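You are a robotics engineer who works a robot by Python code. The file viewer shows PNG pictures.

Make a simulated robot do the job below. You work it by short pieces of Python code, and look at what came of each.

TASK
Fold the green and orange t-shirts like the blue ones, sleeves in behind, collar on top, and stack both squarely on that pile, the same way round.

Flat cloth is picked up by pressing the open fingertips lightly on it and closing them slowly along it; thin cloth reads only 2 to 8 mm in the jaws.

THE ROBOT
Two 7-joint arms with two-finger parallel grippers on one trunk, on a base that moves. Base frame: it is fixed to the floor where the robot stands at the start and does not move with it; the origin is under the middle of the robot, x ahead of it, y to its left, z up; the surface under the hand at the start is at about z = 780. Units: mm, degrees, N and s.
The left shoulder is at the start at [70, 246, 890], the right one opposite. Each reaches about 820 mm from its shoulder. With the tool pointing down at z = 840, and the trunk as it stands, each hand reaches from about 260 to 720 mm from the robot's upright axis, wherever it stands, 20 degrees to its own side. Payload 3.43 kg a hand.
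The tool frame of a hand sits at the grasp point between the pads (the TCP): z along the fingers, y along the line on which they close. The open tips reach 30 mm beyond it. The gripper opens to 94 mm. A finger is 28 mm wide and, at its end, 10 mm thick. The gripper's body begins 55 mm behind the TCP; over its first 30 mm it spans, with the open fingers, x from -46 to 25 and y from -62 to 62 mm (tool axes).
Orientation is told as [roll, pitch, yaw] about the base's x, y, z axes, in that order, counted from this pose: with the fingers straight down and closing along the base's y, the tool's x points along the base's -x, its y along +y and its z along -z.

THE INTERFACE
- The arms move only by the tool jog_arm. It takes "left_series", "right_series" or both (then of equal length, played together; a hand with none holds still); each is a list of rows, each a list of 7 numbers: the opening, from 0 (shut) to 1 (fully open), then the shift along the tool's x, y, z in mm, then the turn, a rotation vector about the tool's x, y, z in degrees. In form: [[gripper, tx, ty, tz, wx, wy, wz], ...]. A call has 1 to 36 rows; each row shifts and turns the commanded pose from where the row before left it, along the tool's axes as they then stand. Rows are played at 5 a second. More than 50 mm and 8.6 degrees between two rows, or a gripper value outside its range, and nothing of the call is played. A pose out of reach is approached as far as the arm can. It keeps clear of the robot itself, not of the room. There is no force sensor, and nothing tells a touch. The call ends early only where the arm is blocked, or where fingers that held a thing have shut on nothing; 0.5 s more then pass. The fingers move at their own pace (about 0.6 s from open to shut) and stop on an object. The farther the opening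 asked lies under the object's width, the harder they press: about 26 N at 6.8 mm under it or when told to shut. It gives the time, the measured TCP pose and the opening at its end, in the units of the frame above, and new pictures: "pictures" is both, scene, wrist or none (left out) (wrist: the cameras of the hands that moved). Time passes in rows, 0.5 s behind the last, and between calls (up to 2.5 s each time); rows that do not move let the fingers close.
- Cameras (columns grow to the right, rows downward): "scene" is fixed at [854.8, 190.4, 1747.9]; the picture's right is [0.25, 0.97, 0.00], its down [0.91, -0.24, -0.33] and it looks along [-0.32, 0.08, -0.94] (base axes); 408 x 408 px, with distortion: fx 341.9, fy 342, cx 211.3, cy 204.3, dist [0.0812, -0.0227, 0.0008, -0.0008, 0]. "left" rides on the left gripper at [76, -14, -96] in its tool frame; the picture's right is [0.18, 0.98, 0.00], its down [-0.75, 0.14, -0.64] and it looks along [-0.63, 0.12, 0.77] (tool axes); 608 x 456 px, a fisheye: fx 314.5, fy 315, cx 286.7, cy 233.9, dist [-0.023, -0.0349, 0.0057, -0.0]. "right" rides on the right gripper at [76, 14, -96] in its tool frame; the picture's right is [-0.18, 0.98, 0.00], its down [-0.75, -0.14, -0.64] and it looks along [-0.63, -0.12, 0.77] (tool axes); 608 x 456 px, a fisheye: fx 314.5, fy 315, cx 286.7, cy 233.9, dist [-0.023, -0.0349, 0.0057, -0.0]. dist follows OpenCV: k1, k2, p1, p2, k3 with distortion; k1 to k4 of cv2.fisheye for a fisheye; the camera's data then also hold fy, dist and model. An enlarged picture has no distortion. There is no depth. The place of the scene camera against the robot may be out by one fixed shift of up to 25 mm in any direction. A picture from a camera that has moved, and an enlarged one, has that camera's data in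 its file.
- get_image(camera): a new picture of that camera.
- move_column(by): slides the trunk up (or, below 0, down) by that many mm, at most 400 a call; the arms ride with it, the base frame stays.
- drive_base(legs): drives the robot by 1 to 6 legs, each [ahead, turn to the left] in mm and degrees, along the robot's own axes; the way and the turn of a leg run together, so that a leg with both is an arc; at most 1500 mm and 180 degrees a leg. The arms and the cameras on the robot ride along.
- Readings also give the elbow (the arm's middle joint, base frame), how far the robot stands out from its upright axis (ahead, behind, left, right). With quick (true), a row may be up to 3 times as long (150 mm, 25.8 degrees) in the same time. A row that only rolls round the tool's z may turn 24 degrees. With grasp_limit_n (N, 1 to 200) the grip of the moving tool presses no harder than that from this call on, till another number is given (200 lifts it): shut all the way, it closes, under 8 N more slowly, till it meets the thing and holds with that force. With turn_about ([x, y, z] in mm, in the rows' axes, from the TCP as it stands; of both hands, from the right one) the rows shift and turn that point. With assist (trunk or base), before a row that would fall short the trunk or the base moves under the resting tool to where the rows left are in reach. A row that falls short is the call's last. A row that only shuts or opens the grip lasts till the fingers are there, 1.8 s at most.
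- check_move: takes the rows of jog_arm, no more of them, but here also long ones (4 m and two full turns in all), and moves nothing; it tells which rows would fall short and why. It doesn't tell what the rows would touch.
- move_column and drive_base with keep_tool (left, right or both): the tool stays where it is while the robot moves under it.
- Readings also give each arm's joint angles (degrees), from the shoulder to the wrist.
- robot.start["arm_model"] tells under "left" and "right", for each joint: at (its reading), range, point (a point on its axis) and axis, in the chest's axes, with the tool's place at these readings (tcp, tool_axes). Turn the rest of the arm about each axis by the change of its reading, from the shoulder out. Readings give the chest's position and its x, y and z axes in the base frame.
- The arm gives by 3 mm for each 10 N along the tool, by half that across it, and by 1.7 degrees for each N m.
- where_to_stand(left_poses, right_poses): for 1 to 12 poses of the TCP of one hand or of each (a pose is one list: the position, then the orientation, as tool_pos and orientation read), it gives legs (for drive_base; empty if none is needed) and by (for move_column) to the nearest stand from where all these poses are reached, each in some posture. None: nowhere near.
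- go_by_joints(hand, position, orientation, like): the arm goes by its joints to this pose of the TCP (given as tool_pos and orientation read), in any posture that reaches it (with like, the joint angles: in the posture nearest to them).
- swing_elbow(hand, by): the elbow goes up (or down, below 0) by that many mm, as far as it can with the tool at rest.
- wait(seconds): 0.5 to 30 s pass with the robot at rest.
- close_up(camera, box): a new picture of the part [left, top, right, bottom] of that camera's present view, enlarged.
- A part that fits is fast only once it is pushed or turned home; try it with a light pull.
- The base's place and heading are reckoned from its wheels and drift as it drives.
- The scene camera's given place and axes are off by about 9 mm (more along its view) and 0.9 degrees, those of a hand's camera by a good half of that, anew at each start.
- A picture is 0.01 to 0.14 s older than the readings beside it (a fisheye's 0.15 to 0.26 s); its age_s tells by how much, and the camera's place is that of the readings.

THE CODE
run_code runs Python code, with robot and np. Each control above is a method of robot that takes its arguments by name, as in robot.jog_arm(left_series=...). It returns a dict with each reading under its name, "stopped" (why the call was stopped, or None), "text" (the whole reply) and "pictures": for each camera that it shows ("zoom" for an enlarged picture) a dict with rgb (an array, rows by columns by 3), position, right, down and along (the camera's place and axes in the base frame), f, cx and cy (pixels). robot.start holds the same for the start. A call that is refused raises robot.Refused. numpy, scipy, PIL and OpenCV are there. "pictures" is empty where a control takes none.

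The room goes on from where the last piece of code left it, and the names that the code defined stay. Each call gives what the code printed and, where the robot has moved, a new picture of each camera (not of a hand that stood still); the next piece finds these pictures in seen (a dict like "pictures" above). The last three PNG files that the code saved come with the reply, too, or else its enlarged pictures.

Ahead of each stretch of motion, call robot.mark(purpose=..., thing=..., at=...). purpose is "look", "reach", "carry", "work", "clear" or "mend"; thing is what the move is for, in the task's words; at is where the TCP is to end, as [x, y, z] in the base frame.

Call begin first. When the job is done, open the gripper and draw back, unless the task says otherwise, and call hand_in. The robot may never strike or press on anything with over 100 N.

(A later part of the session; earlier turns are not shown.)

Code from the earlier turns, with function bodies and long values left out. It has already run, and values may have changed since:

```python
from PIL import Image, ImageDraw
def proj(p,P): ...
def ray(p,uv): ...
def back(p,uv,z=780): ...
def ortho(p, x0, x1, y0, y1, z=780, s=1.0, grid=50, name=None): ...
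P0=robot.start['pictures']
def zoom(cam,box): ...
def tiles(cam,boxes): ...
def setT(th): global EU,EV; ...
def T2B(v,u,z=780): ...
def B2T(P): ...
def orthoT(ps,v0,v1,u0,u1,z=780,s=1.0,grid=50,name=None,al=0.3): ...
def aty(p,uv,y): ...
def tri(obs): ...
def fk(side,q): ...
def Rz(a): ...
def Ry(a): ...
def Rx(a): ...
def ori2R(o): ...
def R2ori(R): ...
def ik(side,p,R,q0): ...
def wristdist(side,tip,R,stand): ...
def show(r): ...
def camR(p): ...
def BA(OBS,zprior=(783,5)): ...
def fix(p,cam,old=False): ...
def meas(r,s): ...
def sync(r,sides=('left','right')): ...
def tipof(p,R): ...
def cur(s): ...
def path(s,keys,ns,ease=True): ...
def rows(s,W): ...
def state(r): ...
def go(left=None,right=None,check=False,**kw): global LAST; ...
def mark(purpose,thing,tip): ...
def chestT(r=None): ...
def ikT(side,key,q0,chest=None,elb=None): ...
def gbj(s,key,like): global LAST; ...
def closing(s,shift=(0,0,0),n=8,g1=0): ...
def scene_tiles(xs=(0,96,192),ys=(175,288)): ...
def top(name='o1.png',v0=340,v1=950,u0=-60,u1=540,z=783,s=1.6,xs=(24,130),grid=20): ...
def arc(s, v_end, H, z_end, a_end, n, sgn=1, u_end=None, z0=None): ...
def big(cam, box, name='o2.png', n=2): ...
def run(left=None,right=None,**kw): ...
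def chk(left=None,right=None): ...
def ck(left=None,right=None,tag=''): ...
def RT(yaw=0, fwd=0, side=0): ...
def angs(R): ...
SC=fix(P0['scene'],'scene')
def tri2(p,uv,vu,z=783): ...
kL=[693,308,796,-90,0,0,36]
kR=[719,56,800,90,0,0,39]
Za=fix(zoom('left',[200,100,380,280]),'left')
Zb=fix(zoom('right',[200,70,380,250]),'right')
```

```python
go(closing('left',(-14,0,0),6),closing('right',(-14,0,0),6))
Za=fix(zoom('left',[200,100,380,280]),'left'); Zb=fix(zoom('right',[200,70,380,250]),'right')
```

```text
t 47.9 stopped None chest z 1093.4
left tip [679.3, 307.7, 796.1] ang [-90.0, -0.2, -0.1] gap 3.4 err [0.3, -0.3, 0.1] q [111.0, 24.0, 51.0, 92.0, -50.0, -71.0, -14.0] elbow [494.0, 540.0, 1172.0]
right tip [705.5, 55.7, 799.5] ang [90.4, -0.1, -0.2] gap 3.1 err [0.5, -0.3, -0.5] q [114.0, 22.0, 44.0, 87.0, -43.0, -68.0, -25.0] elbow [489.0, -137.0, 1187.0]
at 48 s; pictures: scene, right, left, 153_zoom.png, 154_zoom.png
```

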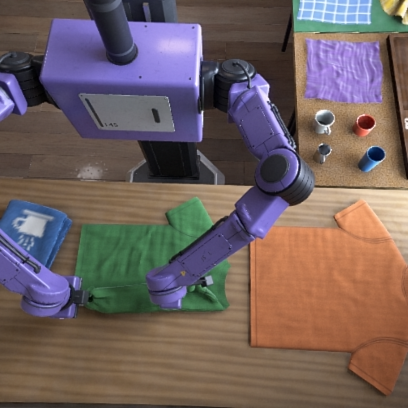

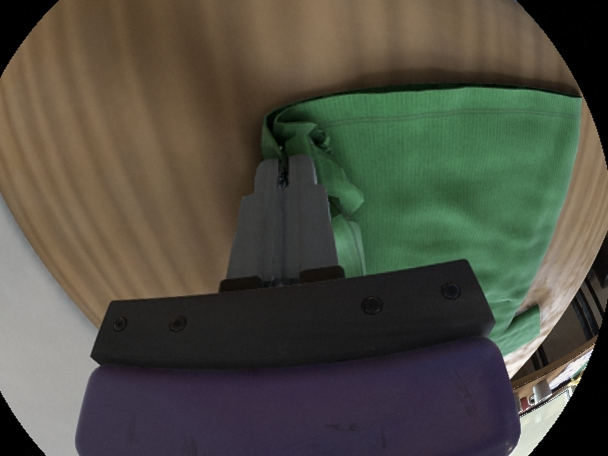

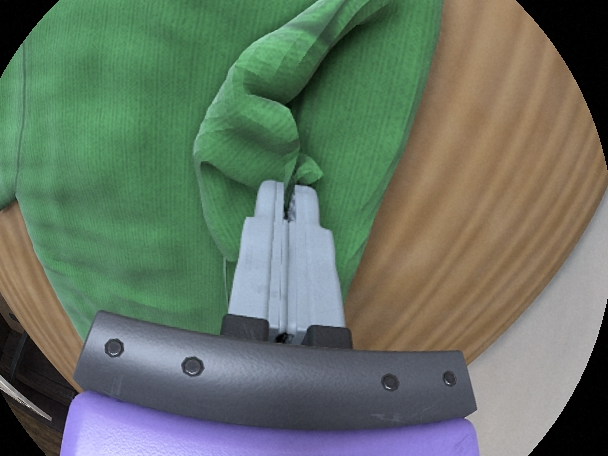

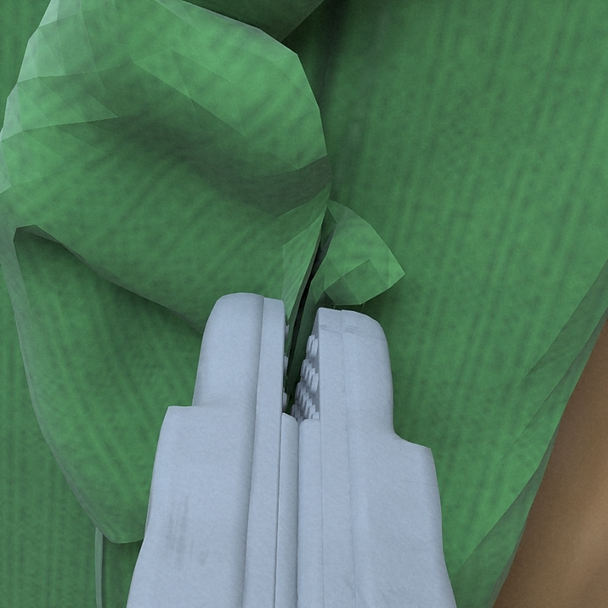

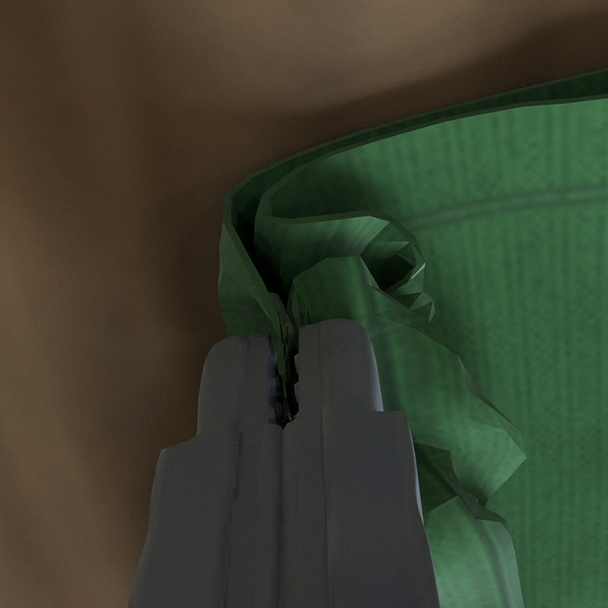

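```python
WL=path('left',[[695,322,870,-90,0,0,0],[738,340,935,-90,5,0,0]],[5,6]); WR=path('right',[[715,42,828,90,0,0,0],[738,28,848,90,5,0,0]],[5,6])
mark('mend','green t-shirt, far fold line',WL[-1])
run(WL,WR); top(); big('scene',[60,235,240,335])
```

```text
t 50.6 stopped None chest z 1094.1
left tip [739.5, 339.2, 935.0] ang [-90.1, 4.8, -0.0] gap 3.2 err [1.5, -0.8, 0.0] q [121.0, 27.0, 56.0, 84.0, -38.0, -87.0, -19.0] elbow [470.0, 553.0, 1219.0]
right tip [738.9, 28.2, 847.4] ang [90.4, 4.9, -0.3] gap 3.1 err [0.9, 0.2, -0.6] q [118.0, 26.0, 44.0, 86.0, -44.0, -70.0, -27.0] elbow [475.0, -155.0, 1204.0]
at 51 s; pictures: scene, right, left, o1.png, o2.png
```

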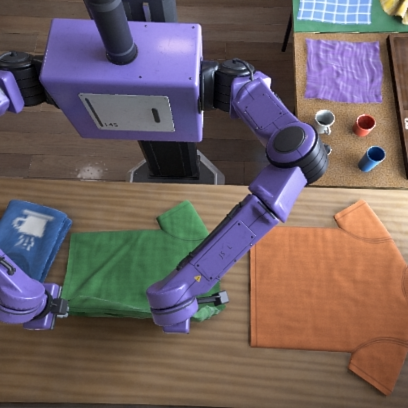

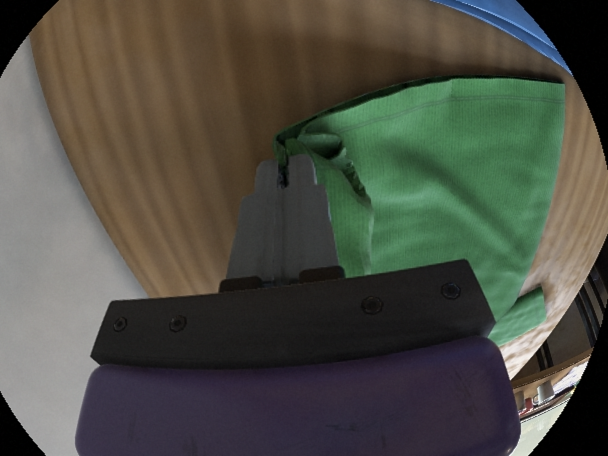

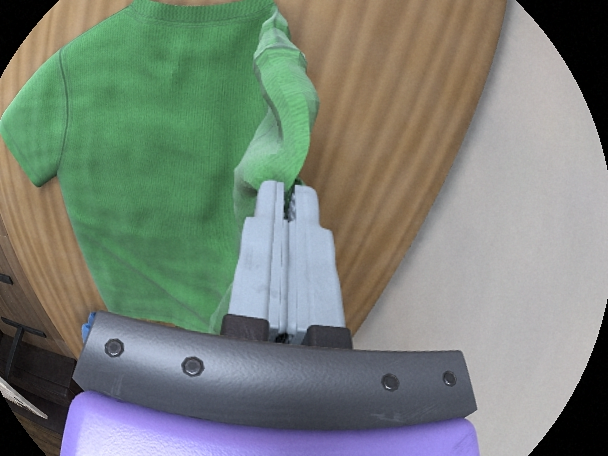

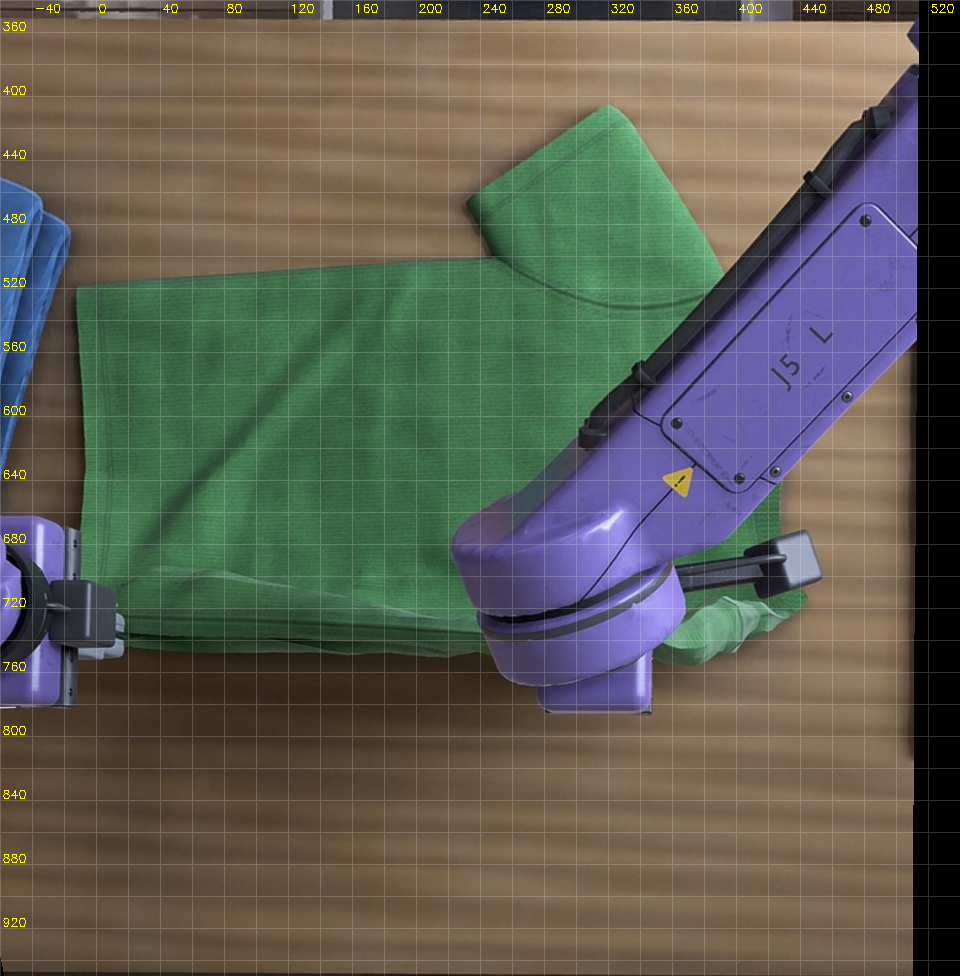

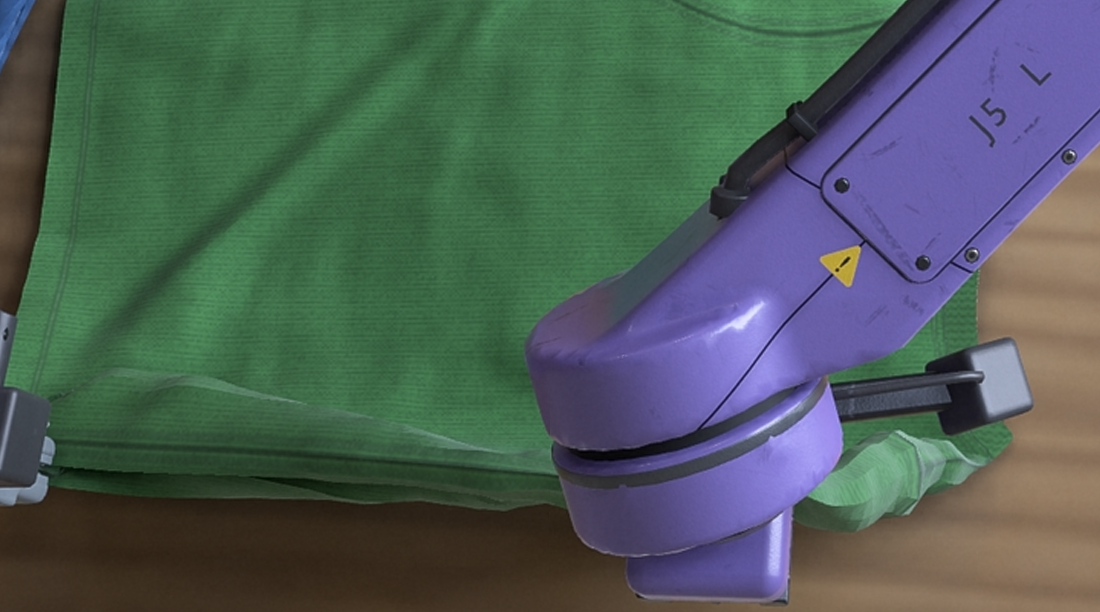

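```python
Za=fix(zoom('left',[180,0,400,240]),'left'); Zb=fix(zoom('right',[250,80,420,250]),'right'); Zc=fix(zoom('left',[160,200,300,340]),'left')
```

```text
at 51 s; pictures: 168_zoom.png, 169_zoom.png, 170_zoom.png
```

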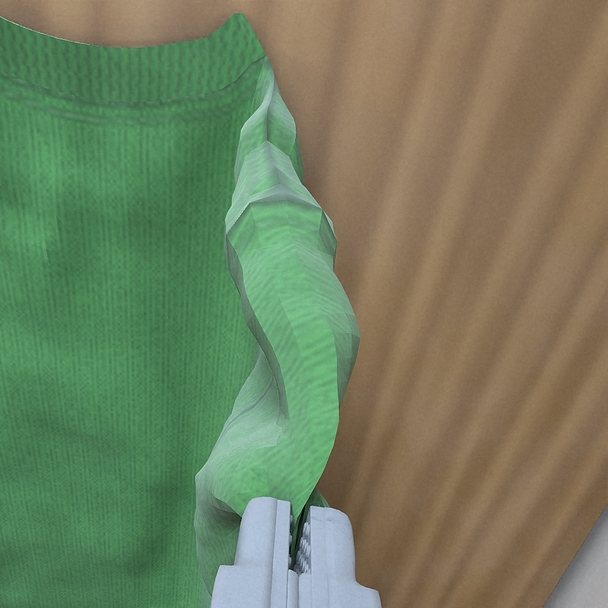

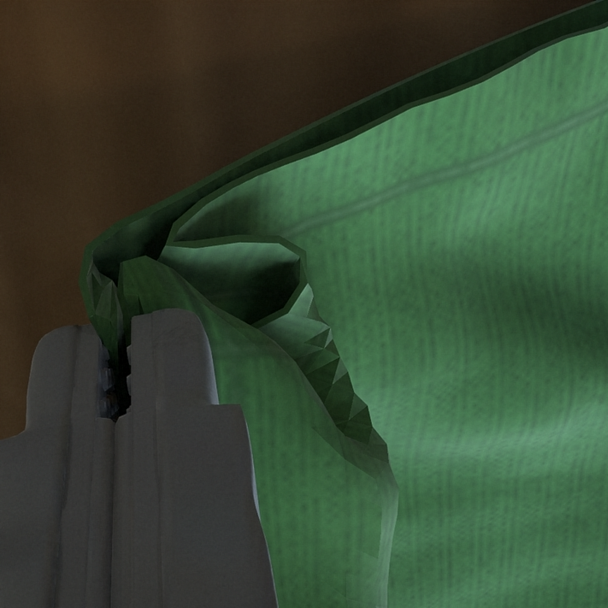

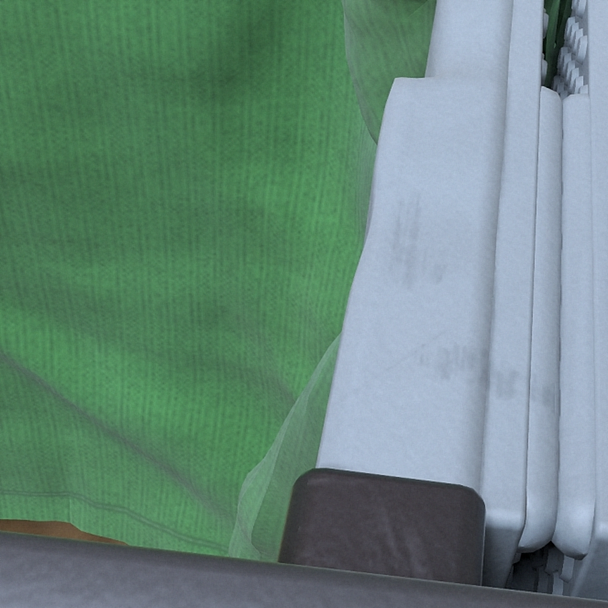

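```python
WL=path('left',[[752,350,908,-90,8,0,0]],[6]); WR=path('right',[[774,24,820,90,8,0,0]],[6])
mark('mend','green t-shirt, far fold line',WL[-1])
run(WL,WR); top(); Zb=fix(zoom('right',[220,60,420,260]),'right'); Za=fix(zoom('left',[180,0,400,240]),'left'); Image.fromarray(Zb['rgb']).save('o2.png'); Image.fromarray(Za['rgb']).save('o3.png')
```

```text
t 52.7 stopped None chest z 1094.2
left tip [752.7, 349.7, 907.7] ang [-90.2, 8.0, -0.1] gap 3.2 err [0.7, -0.3, -0.3] q [119.0, 28.0, 54.0, 85.0, -45.0, -80.0, -21.0] elbow [472.0, 559.0, 1208.0]
right tip [774.7, 24.2, 819.9] ang [90.5, 7.9, -0.4] gap 3.1 err [0.7, 0.2, -0.1] q [113.0, 23.0, 44.0, 78.0, -46.0, -66.0, -31.0] elbow [490.0, -140.0, 1181.0]
at 53 s; pictures: scene, right, left, o1.png, o2.png, o3.png
```

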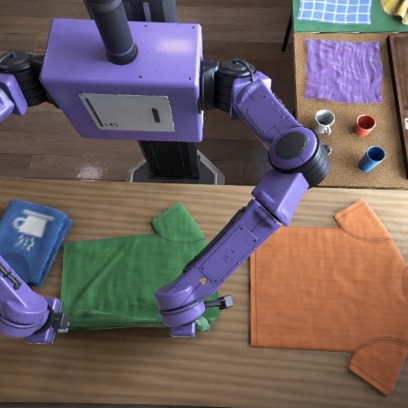

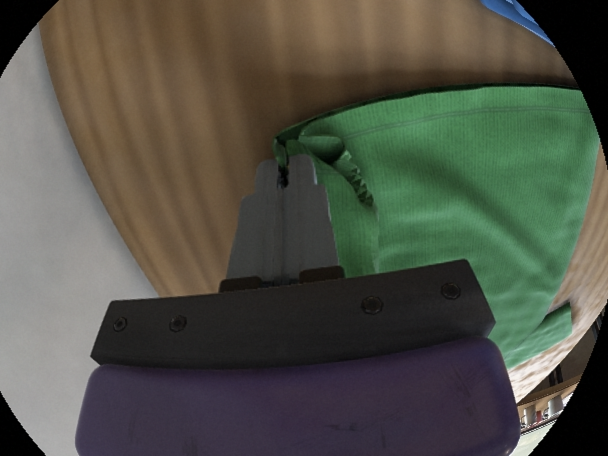

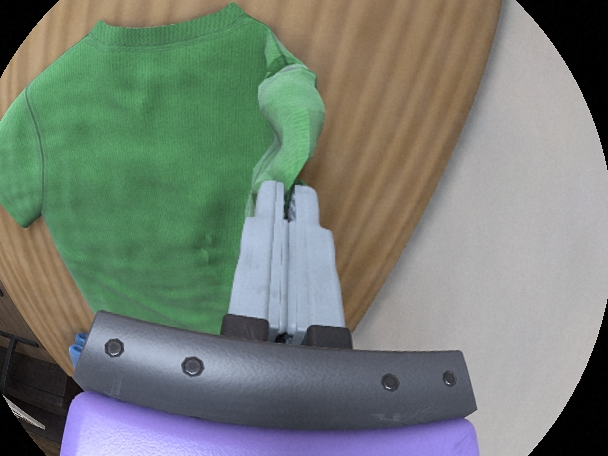

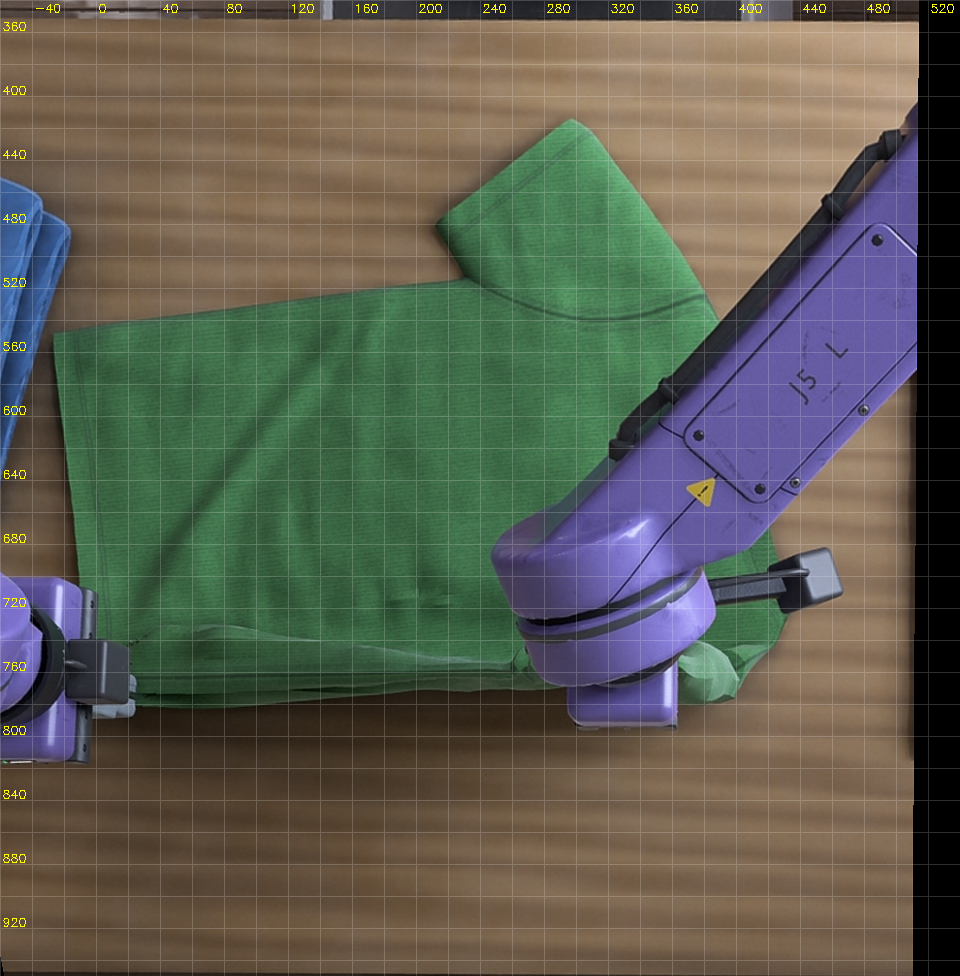

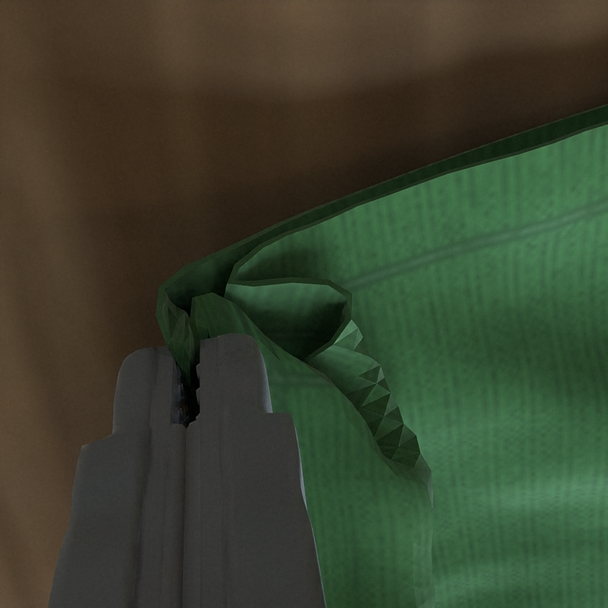

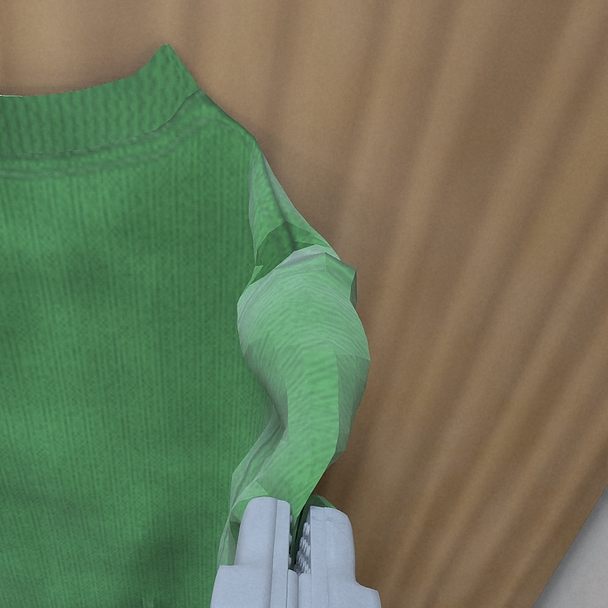

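```python
WR=path('right',[[774,24,816,90,8,0,12],[750,24,814,90,5,0,55],[738,30,860,90,0,0,55]],[1,4,4])
mark('mend','green t-shirt, hem corner',WR[-1])
run(None,WR); Zb=fix(zoom('right',[200,40,420,260]),'right'); Image.fromarray(Zb['rgb']).save('o2.png'); top();
```

```text
t 55.0 stopped None chest z 1093.8
left tip [752.6, 349.8, 907.7] ang [-90.2, 8.0, -0.0] gap 3.2 err [0.6, -0.2, -0.3] q [119.0, 28.0, 54.0, 85.0, -45.0, -80.0, -21.0] elbow [472.0, 559.0, 1208.0]
right tip [737.6, 30.5, 859.5] ang [90.4, 0.0, -0.3] gap 55.1 err [-0.4, 0.5, -0.5] q [118.0, 24.0, 46.0, 80.0, -35.0, -78.0, -29.0] elbow [480.0, -145.0, 1201.0]
at 55 s; pictures: scene, right, o2.png, o1.png
```

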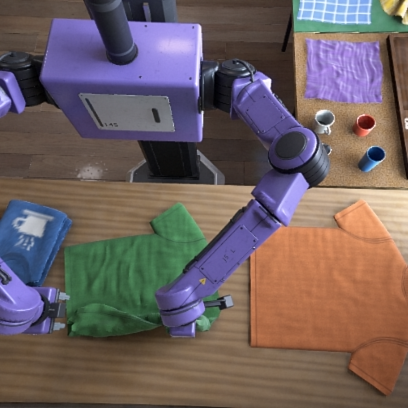

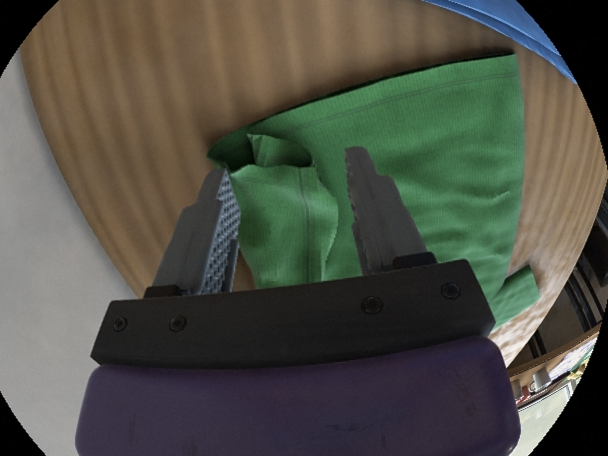

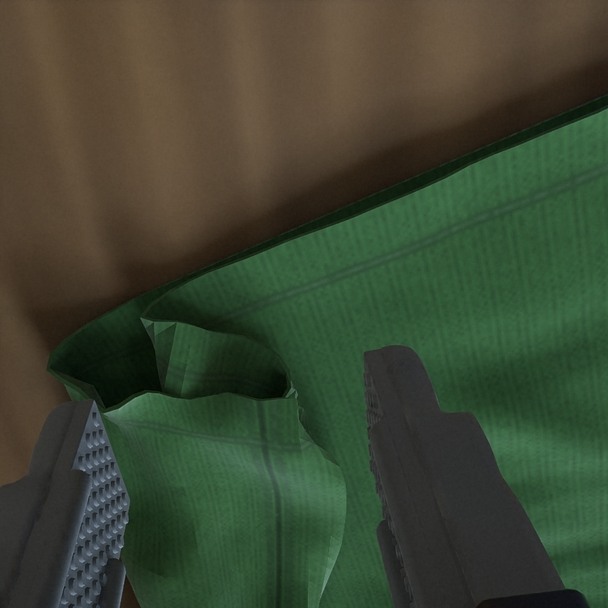

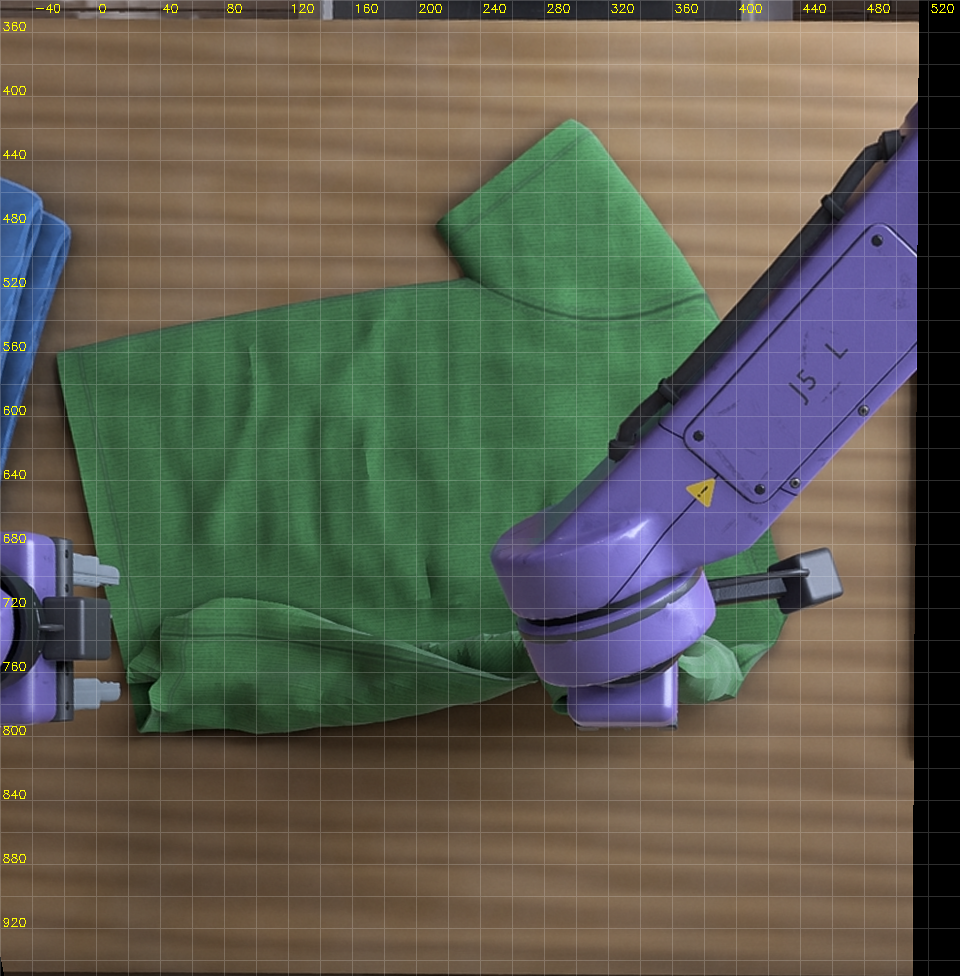

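```python
WL=path('left',[[705,346,900,-90,20,0,0],[665,341,872,-90,32,0,0],[645,338,838,-90,40,0,0]],[3,3,3])
mark('work','green t-shirt, fold far sleeve in',WL[-1])
run(WL,None); top(); Za=fix(zoom('left',[150,20,430,300]),'left'); Image.fromarray(Za['rgb']).save('o2.png')
```

```text
t 57.2 stopped None chest z 1093.8
left tip [645.8, 337.8, 838.0] ang [-89.9, 39.7, -0.1] gap 3.1 err [0.8, -0.2, 0.0] q [124.0, 35.0, 40.0, 133.0, -116.0, -68.0, 42.0] elbow [448.0, 597.0, 1215.0]
right tip [738.8, 30.1, 859.6] ang [90.4, 0.0, -0.3] gap 55.1 err [0.8, 0.1, -0.4] q [117.0, 24.0, 46.0, 80.0, -35.0, -78.0, -29.0] elbow [480.0, -145.0, 1201.0]
at 58 s; pictures: scene, left, o1.png, o2.png
```

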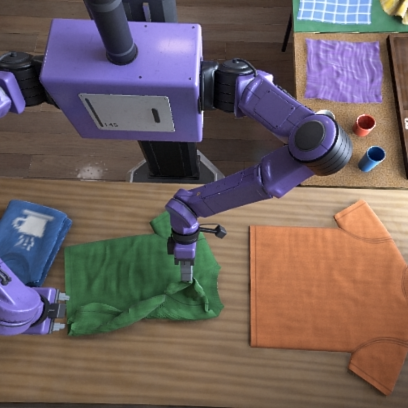

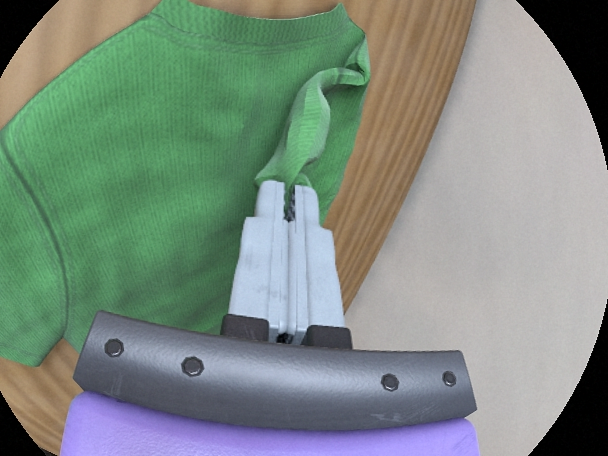

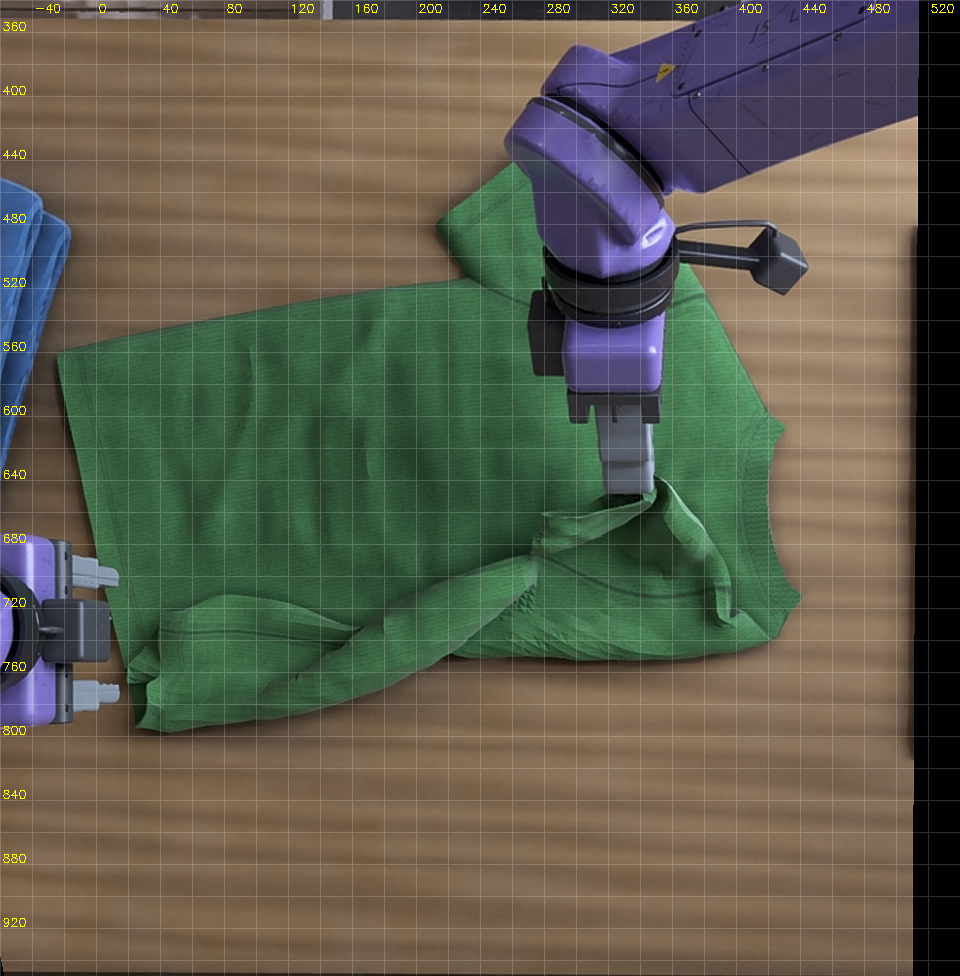

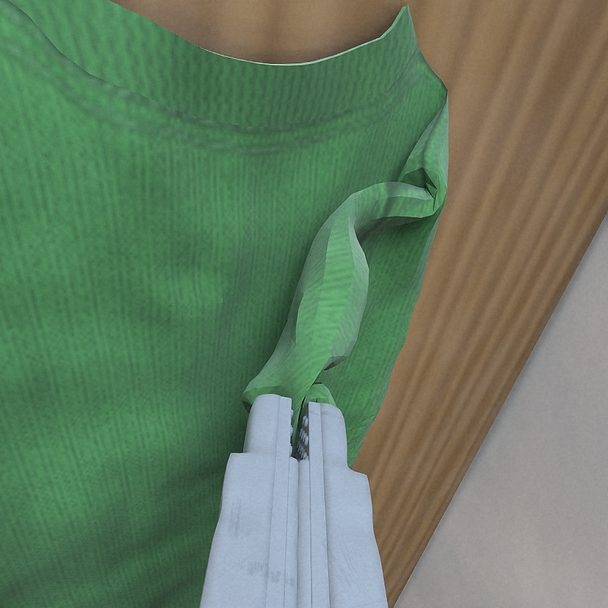

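```python
WL=path('left',[[635,320,822,-90,40,0,0],[622,310,804,-90,38,0,0]],[3,3])
mark('work','green t-shirt, fold far sleeve in',WL[-1])
run(WL,None); top(); big('scene',[60,235,240,345])
```

```text
t 59.2 stopped None chest z 1093.2
left tip [623.0, 309.8, 804.3] ang [-90.0, 38.0, 0.0] gap 3.2 err [1.0, -0.2, 0.3] q [117.0, 28.0, 42.0, 131.0, -117.0, -72.0, 50.0] elbow [475.0, 565.0, 1195.0]
right tip [738.6, 30.2, 859.7] ang [90.4, 0.0, -0.3] gap 55.1 err [0.6, 0.2, -0.3] q [117.0, 24.0, 46.0, 80.0, -35.0, -78.0, -29.0] elbow [480.0, -145.0, 1201.0]
at 59 s; pictures: scene, left, o1.png, o2.png
```

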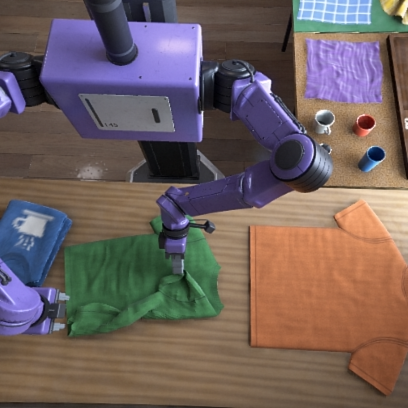

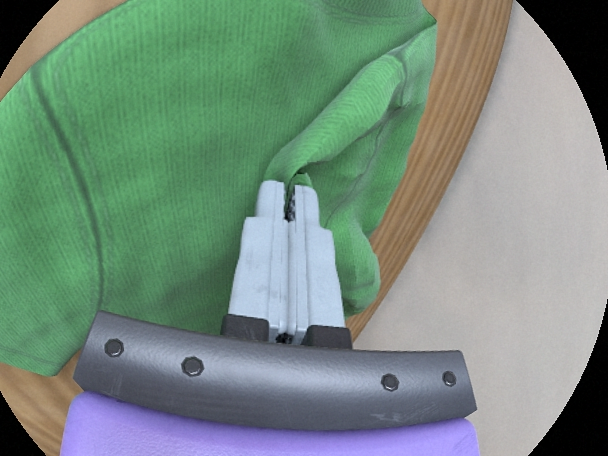

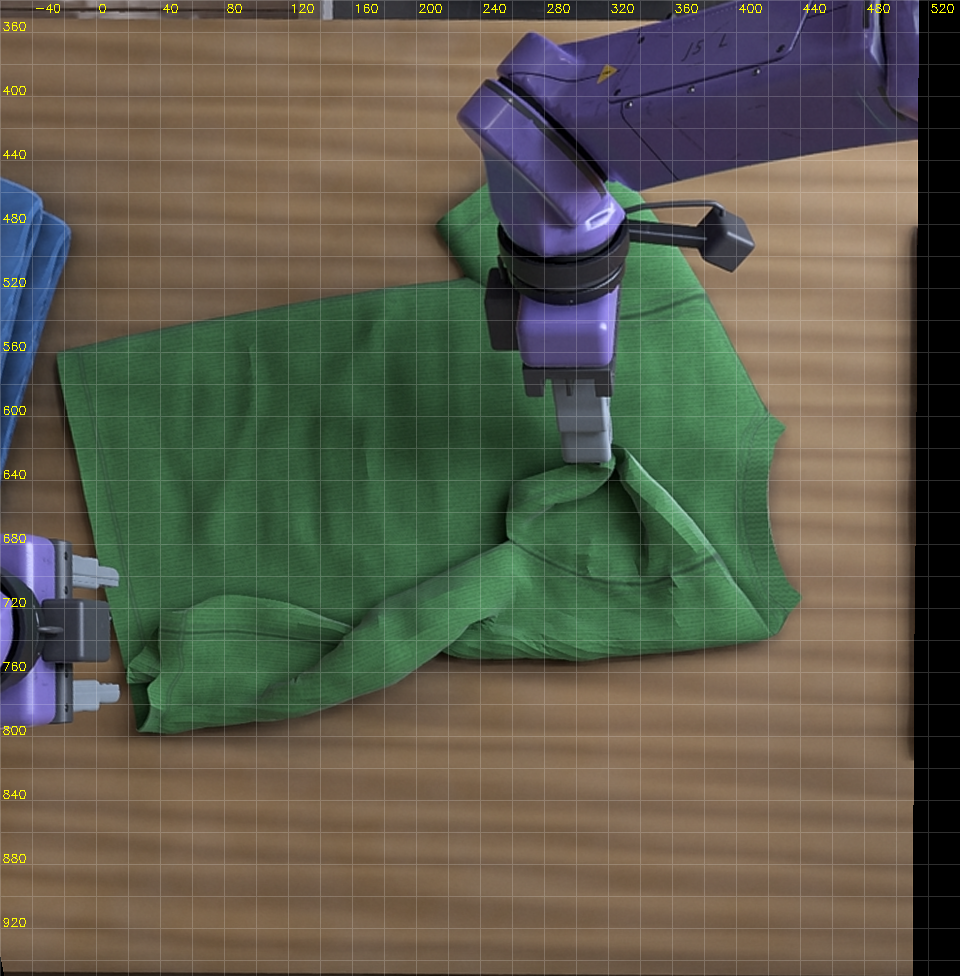

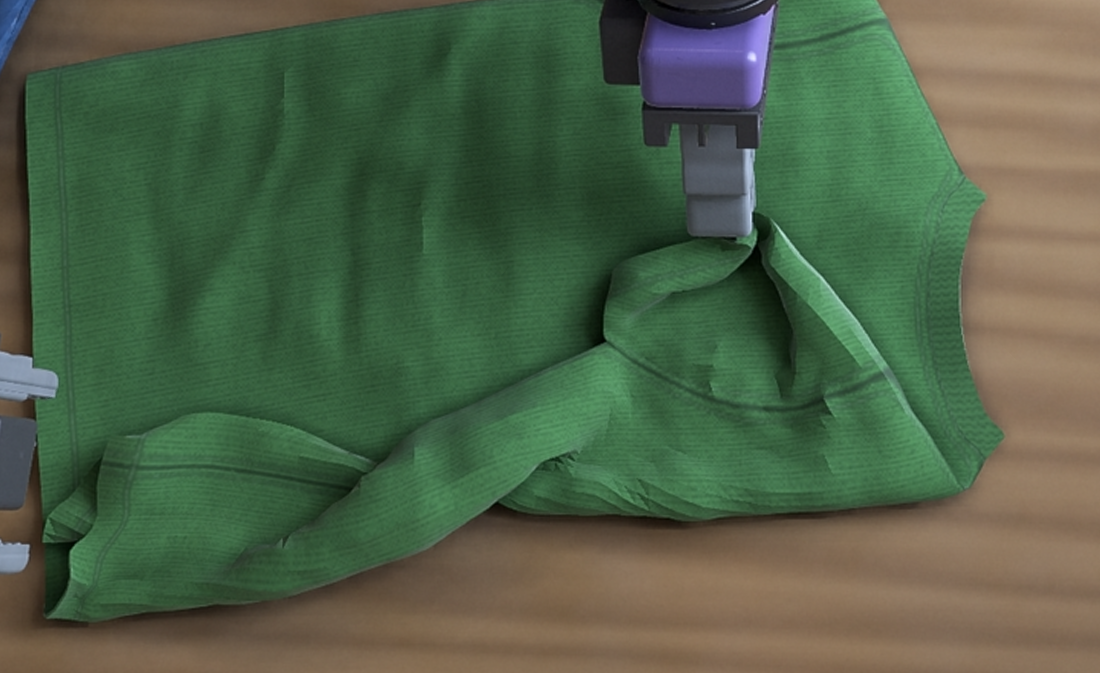

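```python
Zb=fix(zoom('right',[200,40,420,260]),'right')
print('seam at hem',tri2(Zb,(258,400),(738,42)))
print('inner corner',tri2(Zb,(296,397),(722,42)))
print('outer kink',tri2(Zb,(105,411),(768,35)))
print('outer fold',tri2(Zb,(48,367),(796,25)))
big('right',[150,60,450,290])
```

```text
seam at hem ([737.6, 51.2, 807.5], [0.8, 0.8])
inner corner ([724.3, 51.6, 808.9], [1.5, 1.5])
outer kink ([773.5, 44.8, 814.6], [6.4, 6.4])
outer fold ([795.3, 32.6, 802.6], [0.2, 0.2])
at 59 s; pictures: o2.png
```

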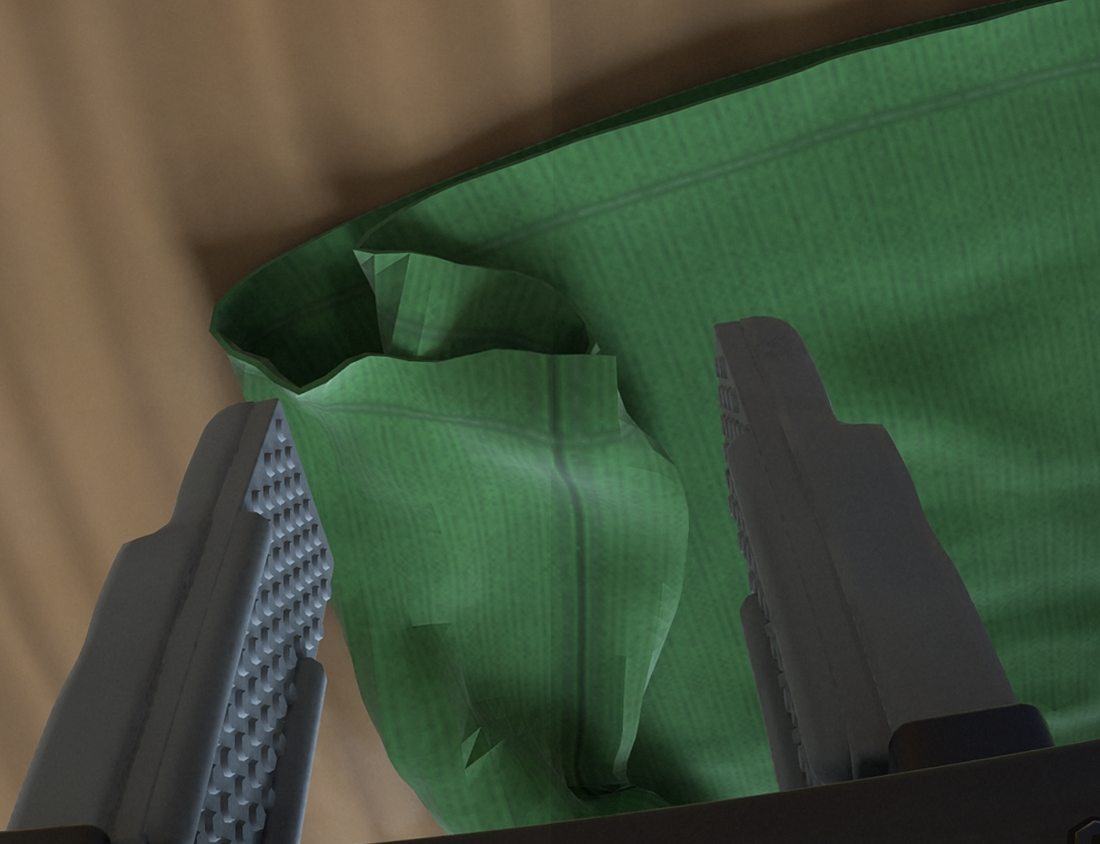

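```python
kR=[735,64,795,90,0,0,44]
mark('mend','green t-shirt, side seam at the hem',kR)
run(None,path('right',[[736,58,825,90,0,0,46],kR],[3,3]))
go(None,closing('right',(0,0,0),6)); big('right',[180,60,420,260])
```

```text
t 61.4 stopped None chest z 1094.4
left tip [622.4, 310.0, 803.9] ang [-90.0, 38.0, 0.0] gap 3.2 err [0.4, -0.0, -0.1] q [117.0, 28.0, 42.0, 131.0, -117.0, -72.0, 50.0] elbow [476.0, 565.0, 1196.0]
right tip [735.1, 64.0, 794.0] ang [90.4, -0.2, -0.4] gap 44.2 err [0.1, 0.0, -1.0] q [109.0, 18.0, 46.0, 77.0, -40.0, -71.0, -28.0] elbow [500.0, -119.0, 1168.0]
t 63.1 stopped None chest z 1094.4
left tip [622.4, 310.1, 803.9] ang [-90.0, 38.0, 0.0] gap 3.2 err [0.4, 0.1, -0.1] q [117.0, 28.0, 42.0, 131.0, -117.0, -72.0, 50.0] elbow [476.0, 565.0, 1196.0]
right tip [735.6, 64.1, 794.2] ang [90.4, -0.3, -0.4] gap 2.6 err [0.6, 0.1, -0.8] q [109.0, 18.0, 46.0, 77.0, -40.0, -71.0, -28.0] elbow [501.0, -118.0, 1168.0]
at 63 s; pictures: scene, right, o2.png
```

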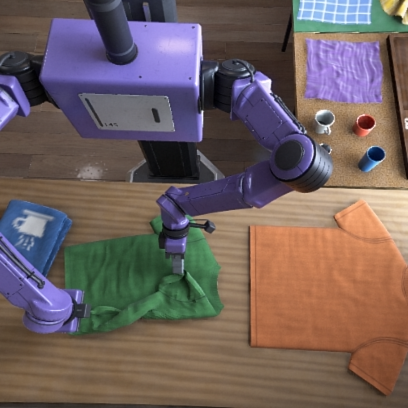

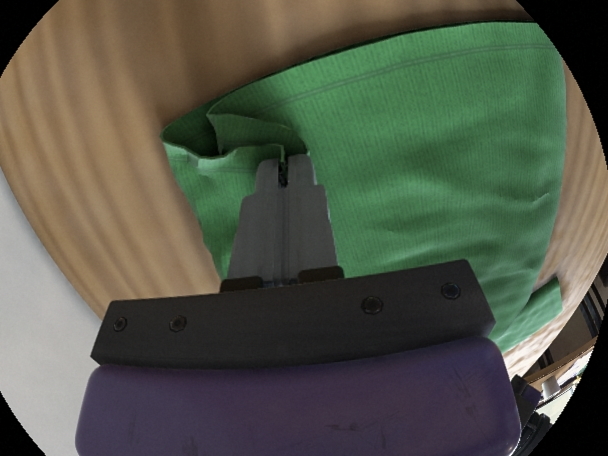

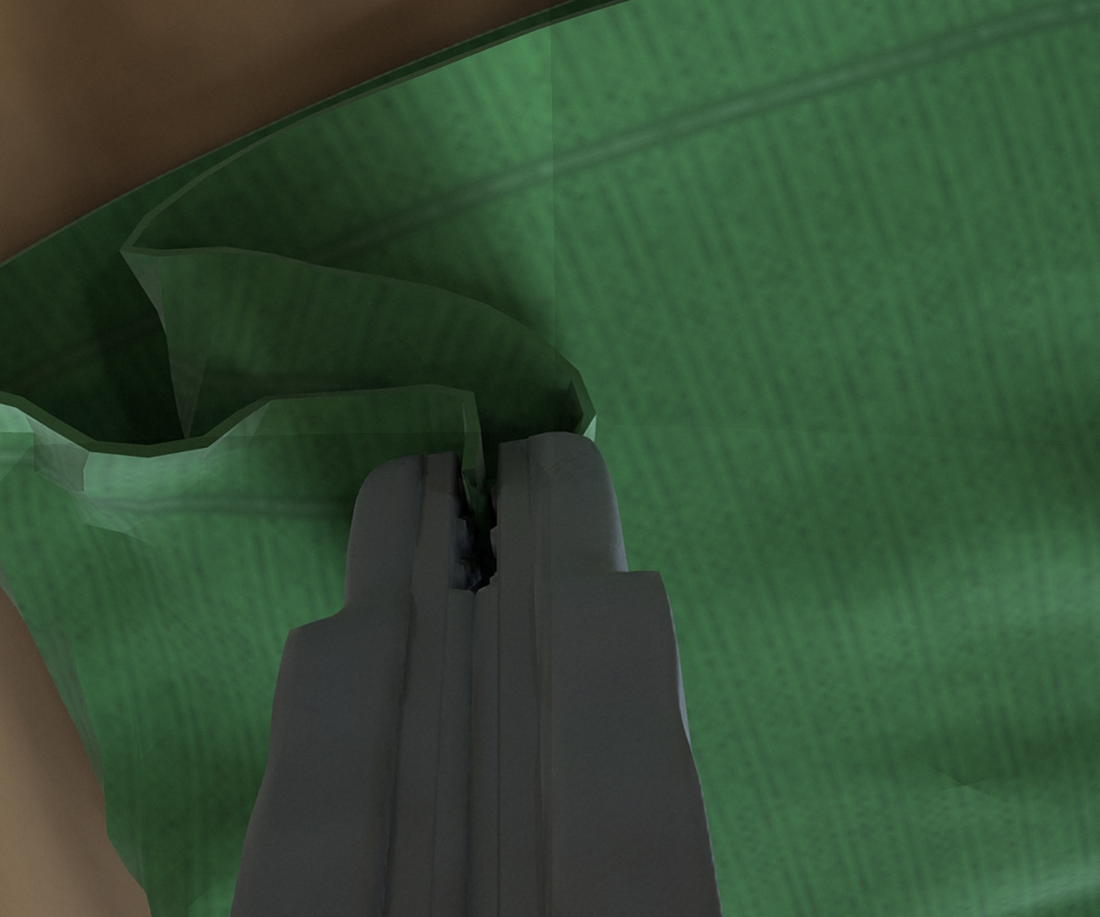

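```python
WR=path('right',[[733,48,812,90,15,0,0],[724,20,802,90,32,0,0]],[3,4])
mark('mend','green t-shirt, side seam at the hem',WR[-1])
run(None,WR); top(); big('scene',[60,235,240,345])
```

```text
t 65.0 stopped None chest z 1094.2
left tip [622.4, 309.7, 804.0] ang [-90.0, 38.0, 0.0] gap 3.2 err [0.4, -0.3, -0.0] q [117.0, 28.0, 42.0, 131.0, -117.0, -72.0, 50.0] elbow [476.0, 565.0, 1196.0]
right tip [724.2, 19.6, 802.1] ang [90.2, 32.0, -0.3] gap 2.6 err [0.2, -0.4, 0.1] q [126.0, 25.0, 28.0, 112.0, -107.0, -40.0, 20.0] elbow [459.0, -157.0, 1232.0]
at 65 s; pictures: scene, right, o1.png, o2.png
```

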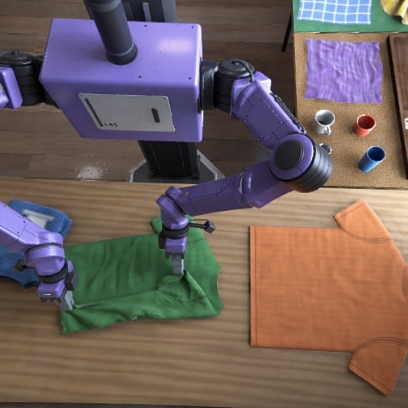

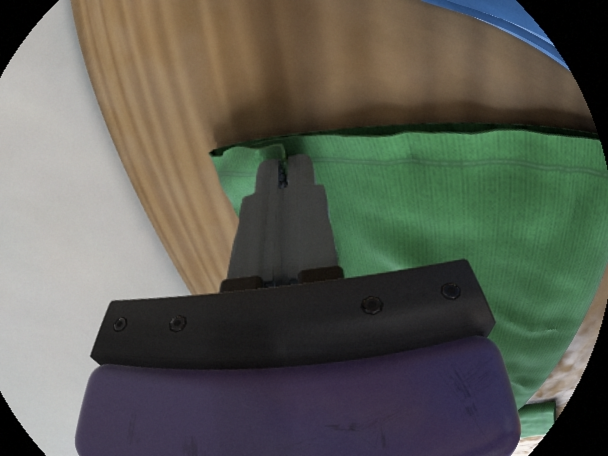

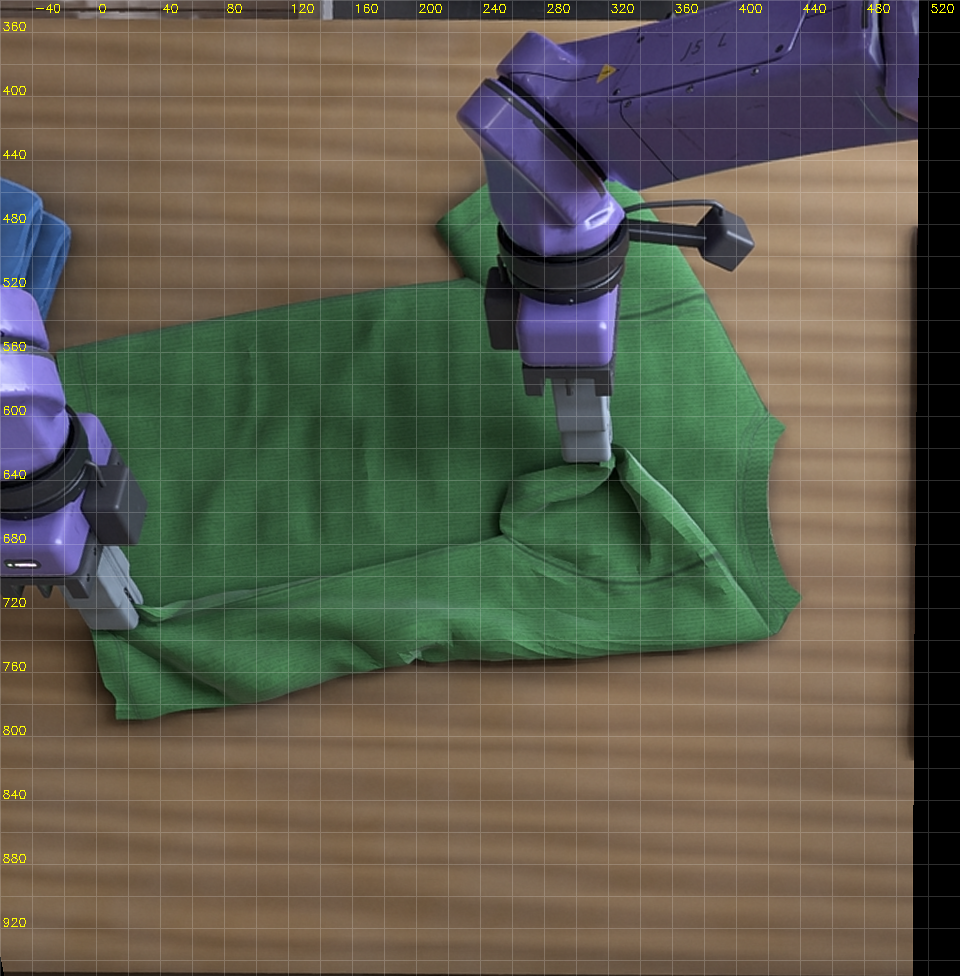

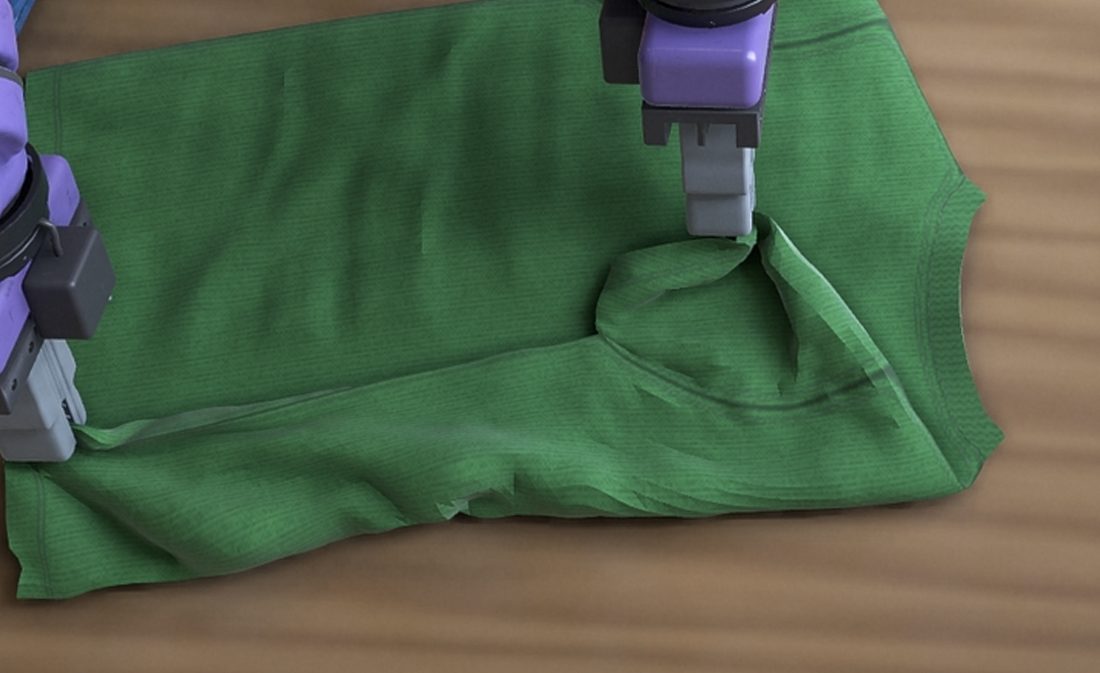

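```python
WL=path('left',[[621,310,806,-90,38,0,18],[596,308,818,-90,30,0,26],[520,300,850,-87,12,0,40],[436,294,835,-85,3,0,40]],[2,2,4,5])
WR=path('right',[[723,20,804,90,32,0,18],[700,17,816,92,27,0,24],[640,8,855,96,14,0,34],[572,-3,835,100,4,0,34]],[2,2,4,5])
mark('reach','green t-shirt, near sleeve and hem corner',WL[-1])
run(WL,WR); top();
```

```text
t 68.5 stopped None chest z 1094.3
left tip [438.2, 293.5, 834.9] ang [-85.0, 2.7, 0.1] gap 41.2 err [2.2, -0.5, -0.1] q [129.0, 30.0, 52.0, 144.0, -67.0, -65.0, 34.0] elbow [446.0, 569.0, 1245.0]
right tip [572.2, -3.7, 835.1] ang [100.2, 3.7, -0.1] gap 33.7 err [0.2, -0.7, 0.1] q [142.0, 36.0, 26.0, 127.0, -57.0, -54.0, -25.0] elbow [398.0, -207.0, 1268.0]
at 69 s; pictures: scene, right, left, o1.png
```

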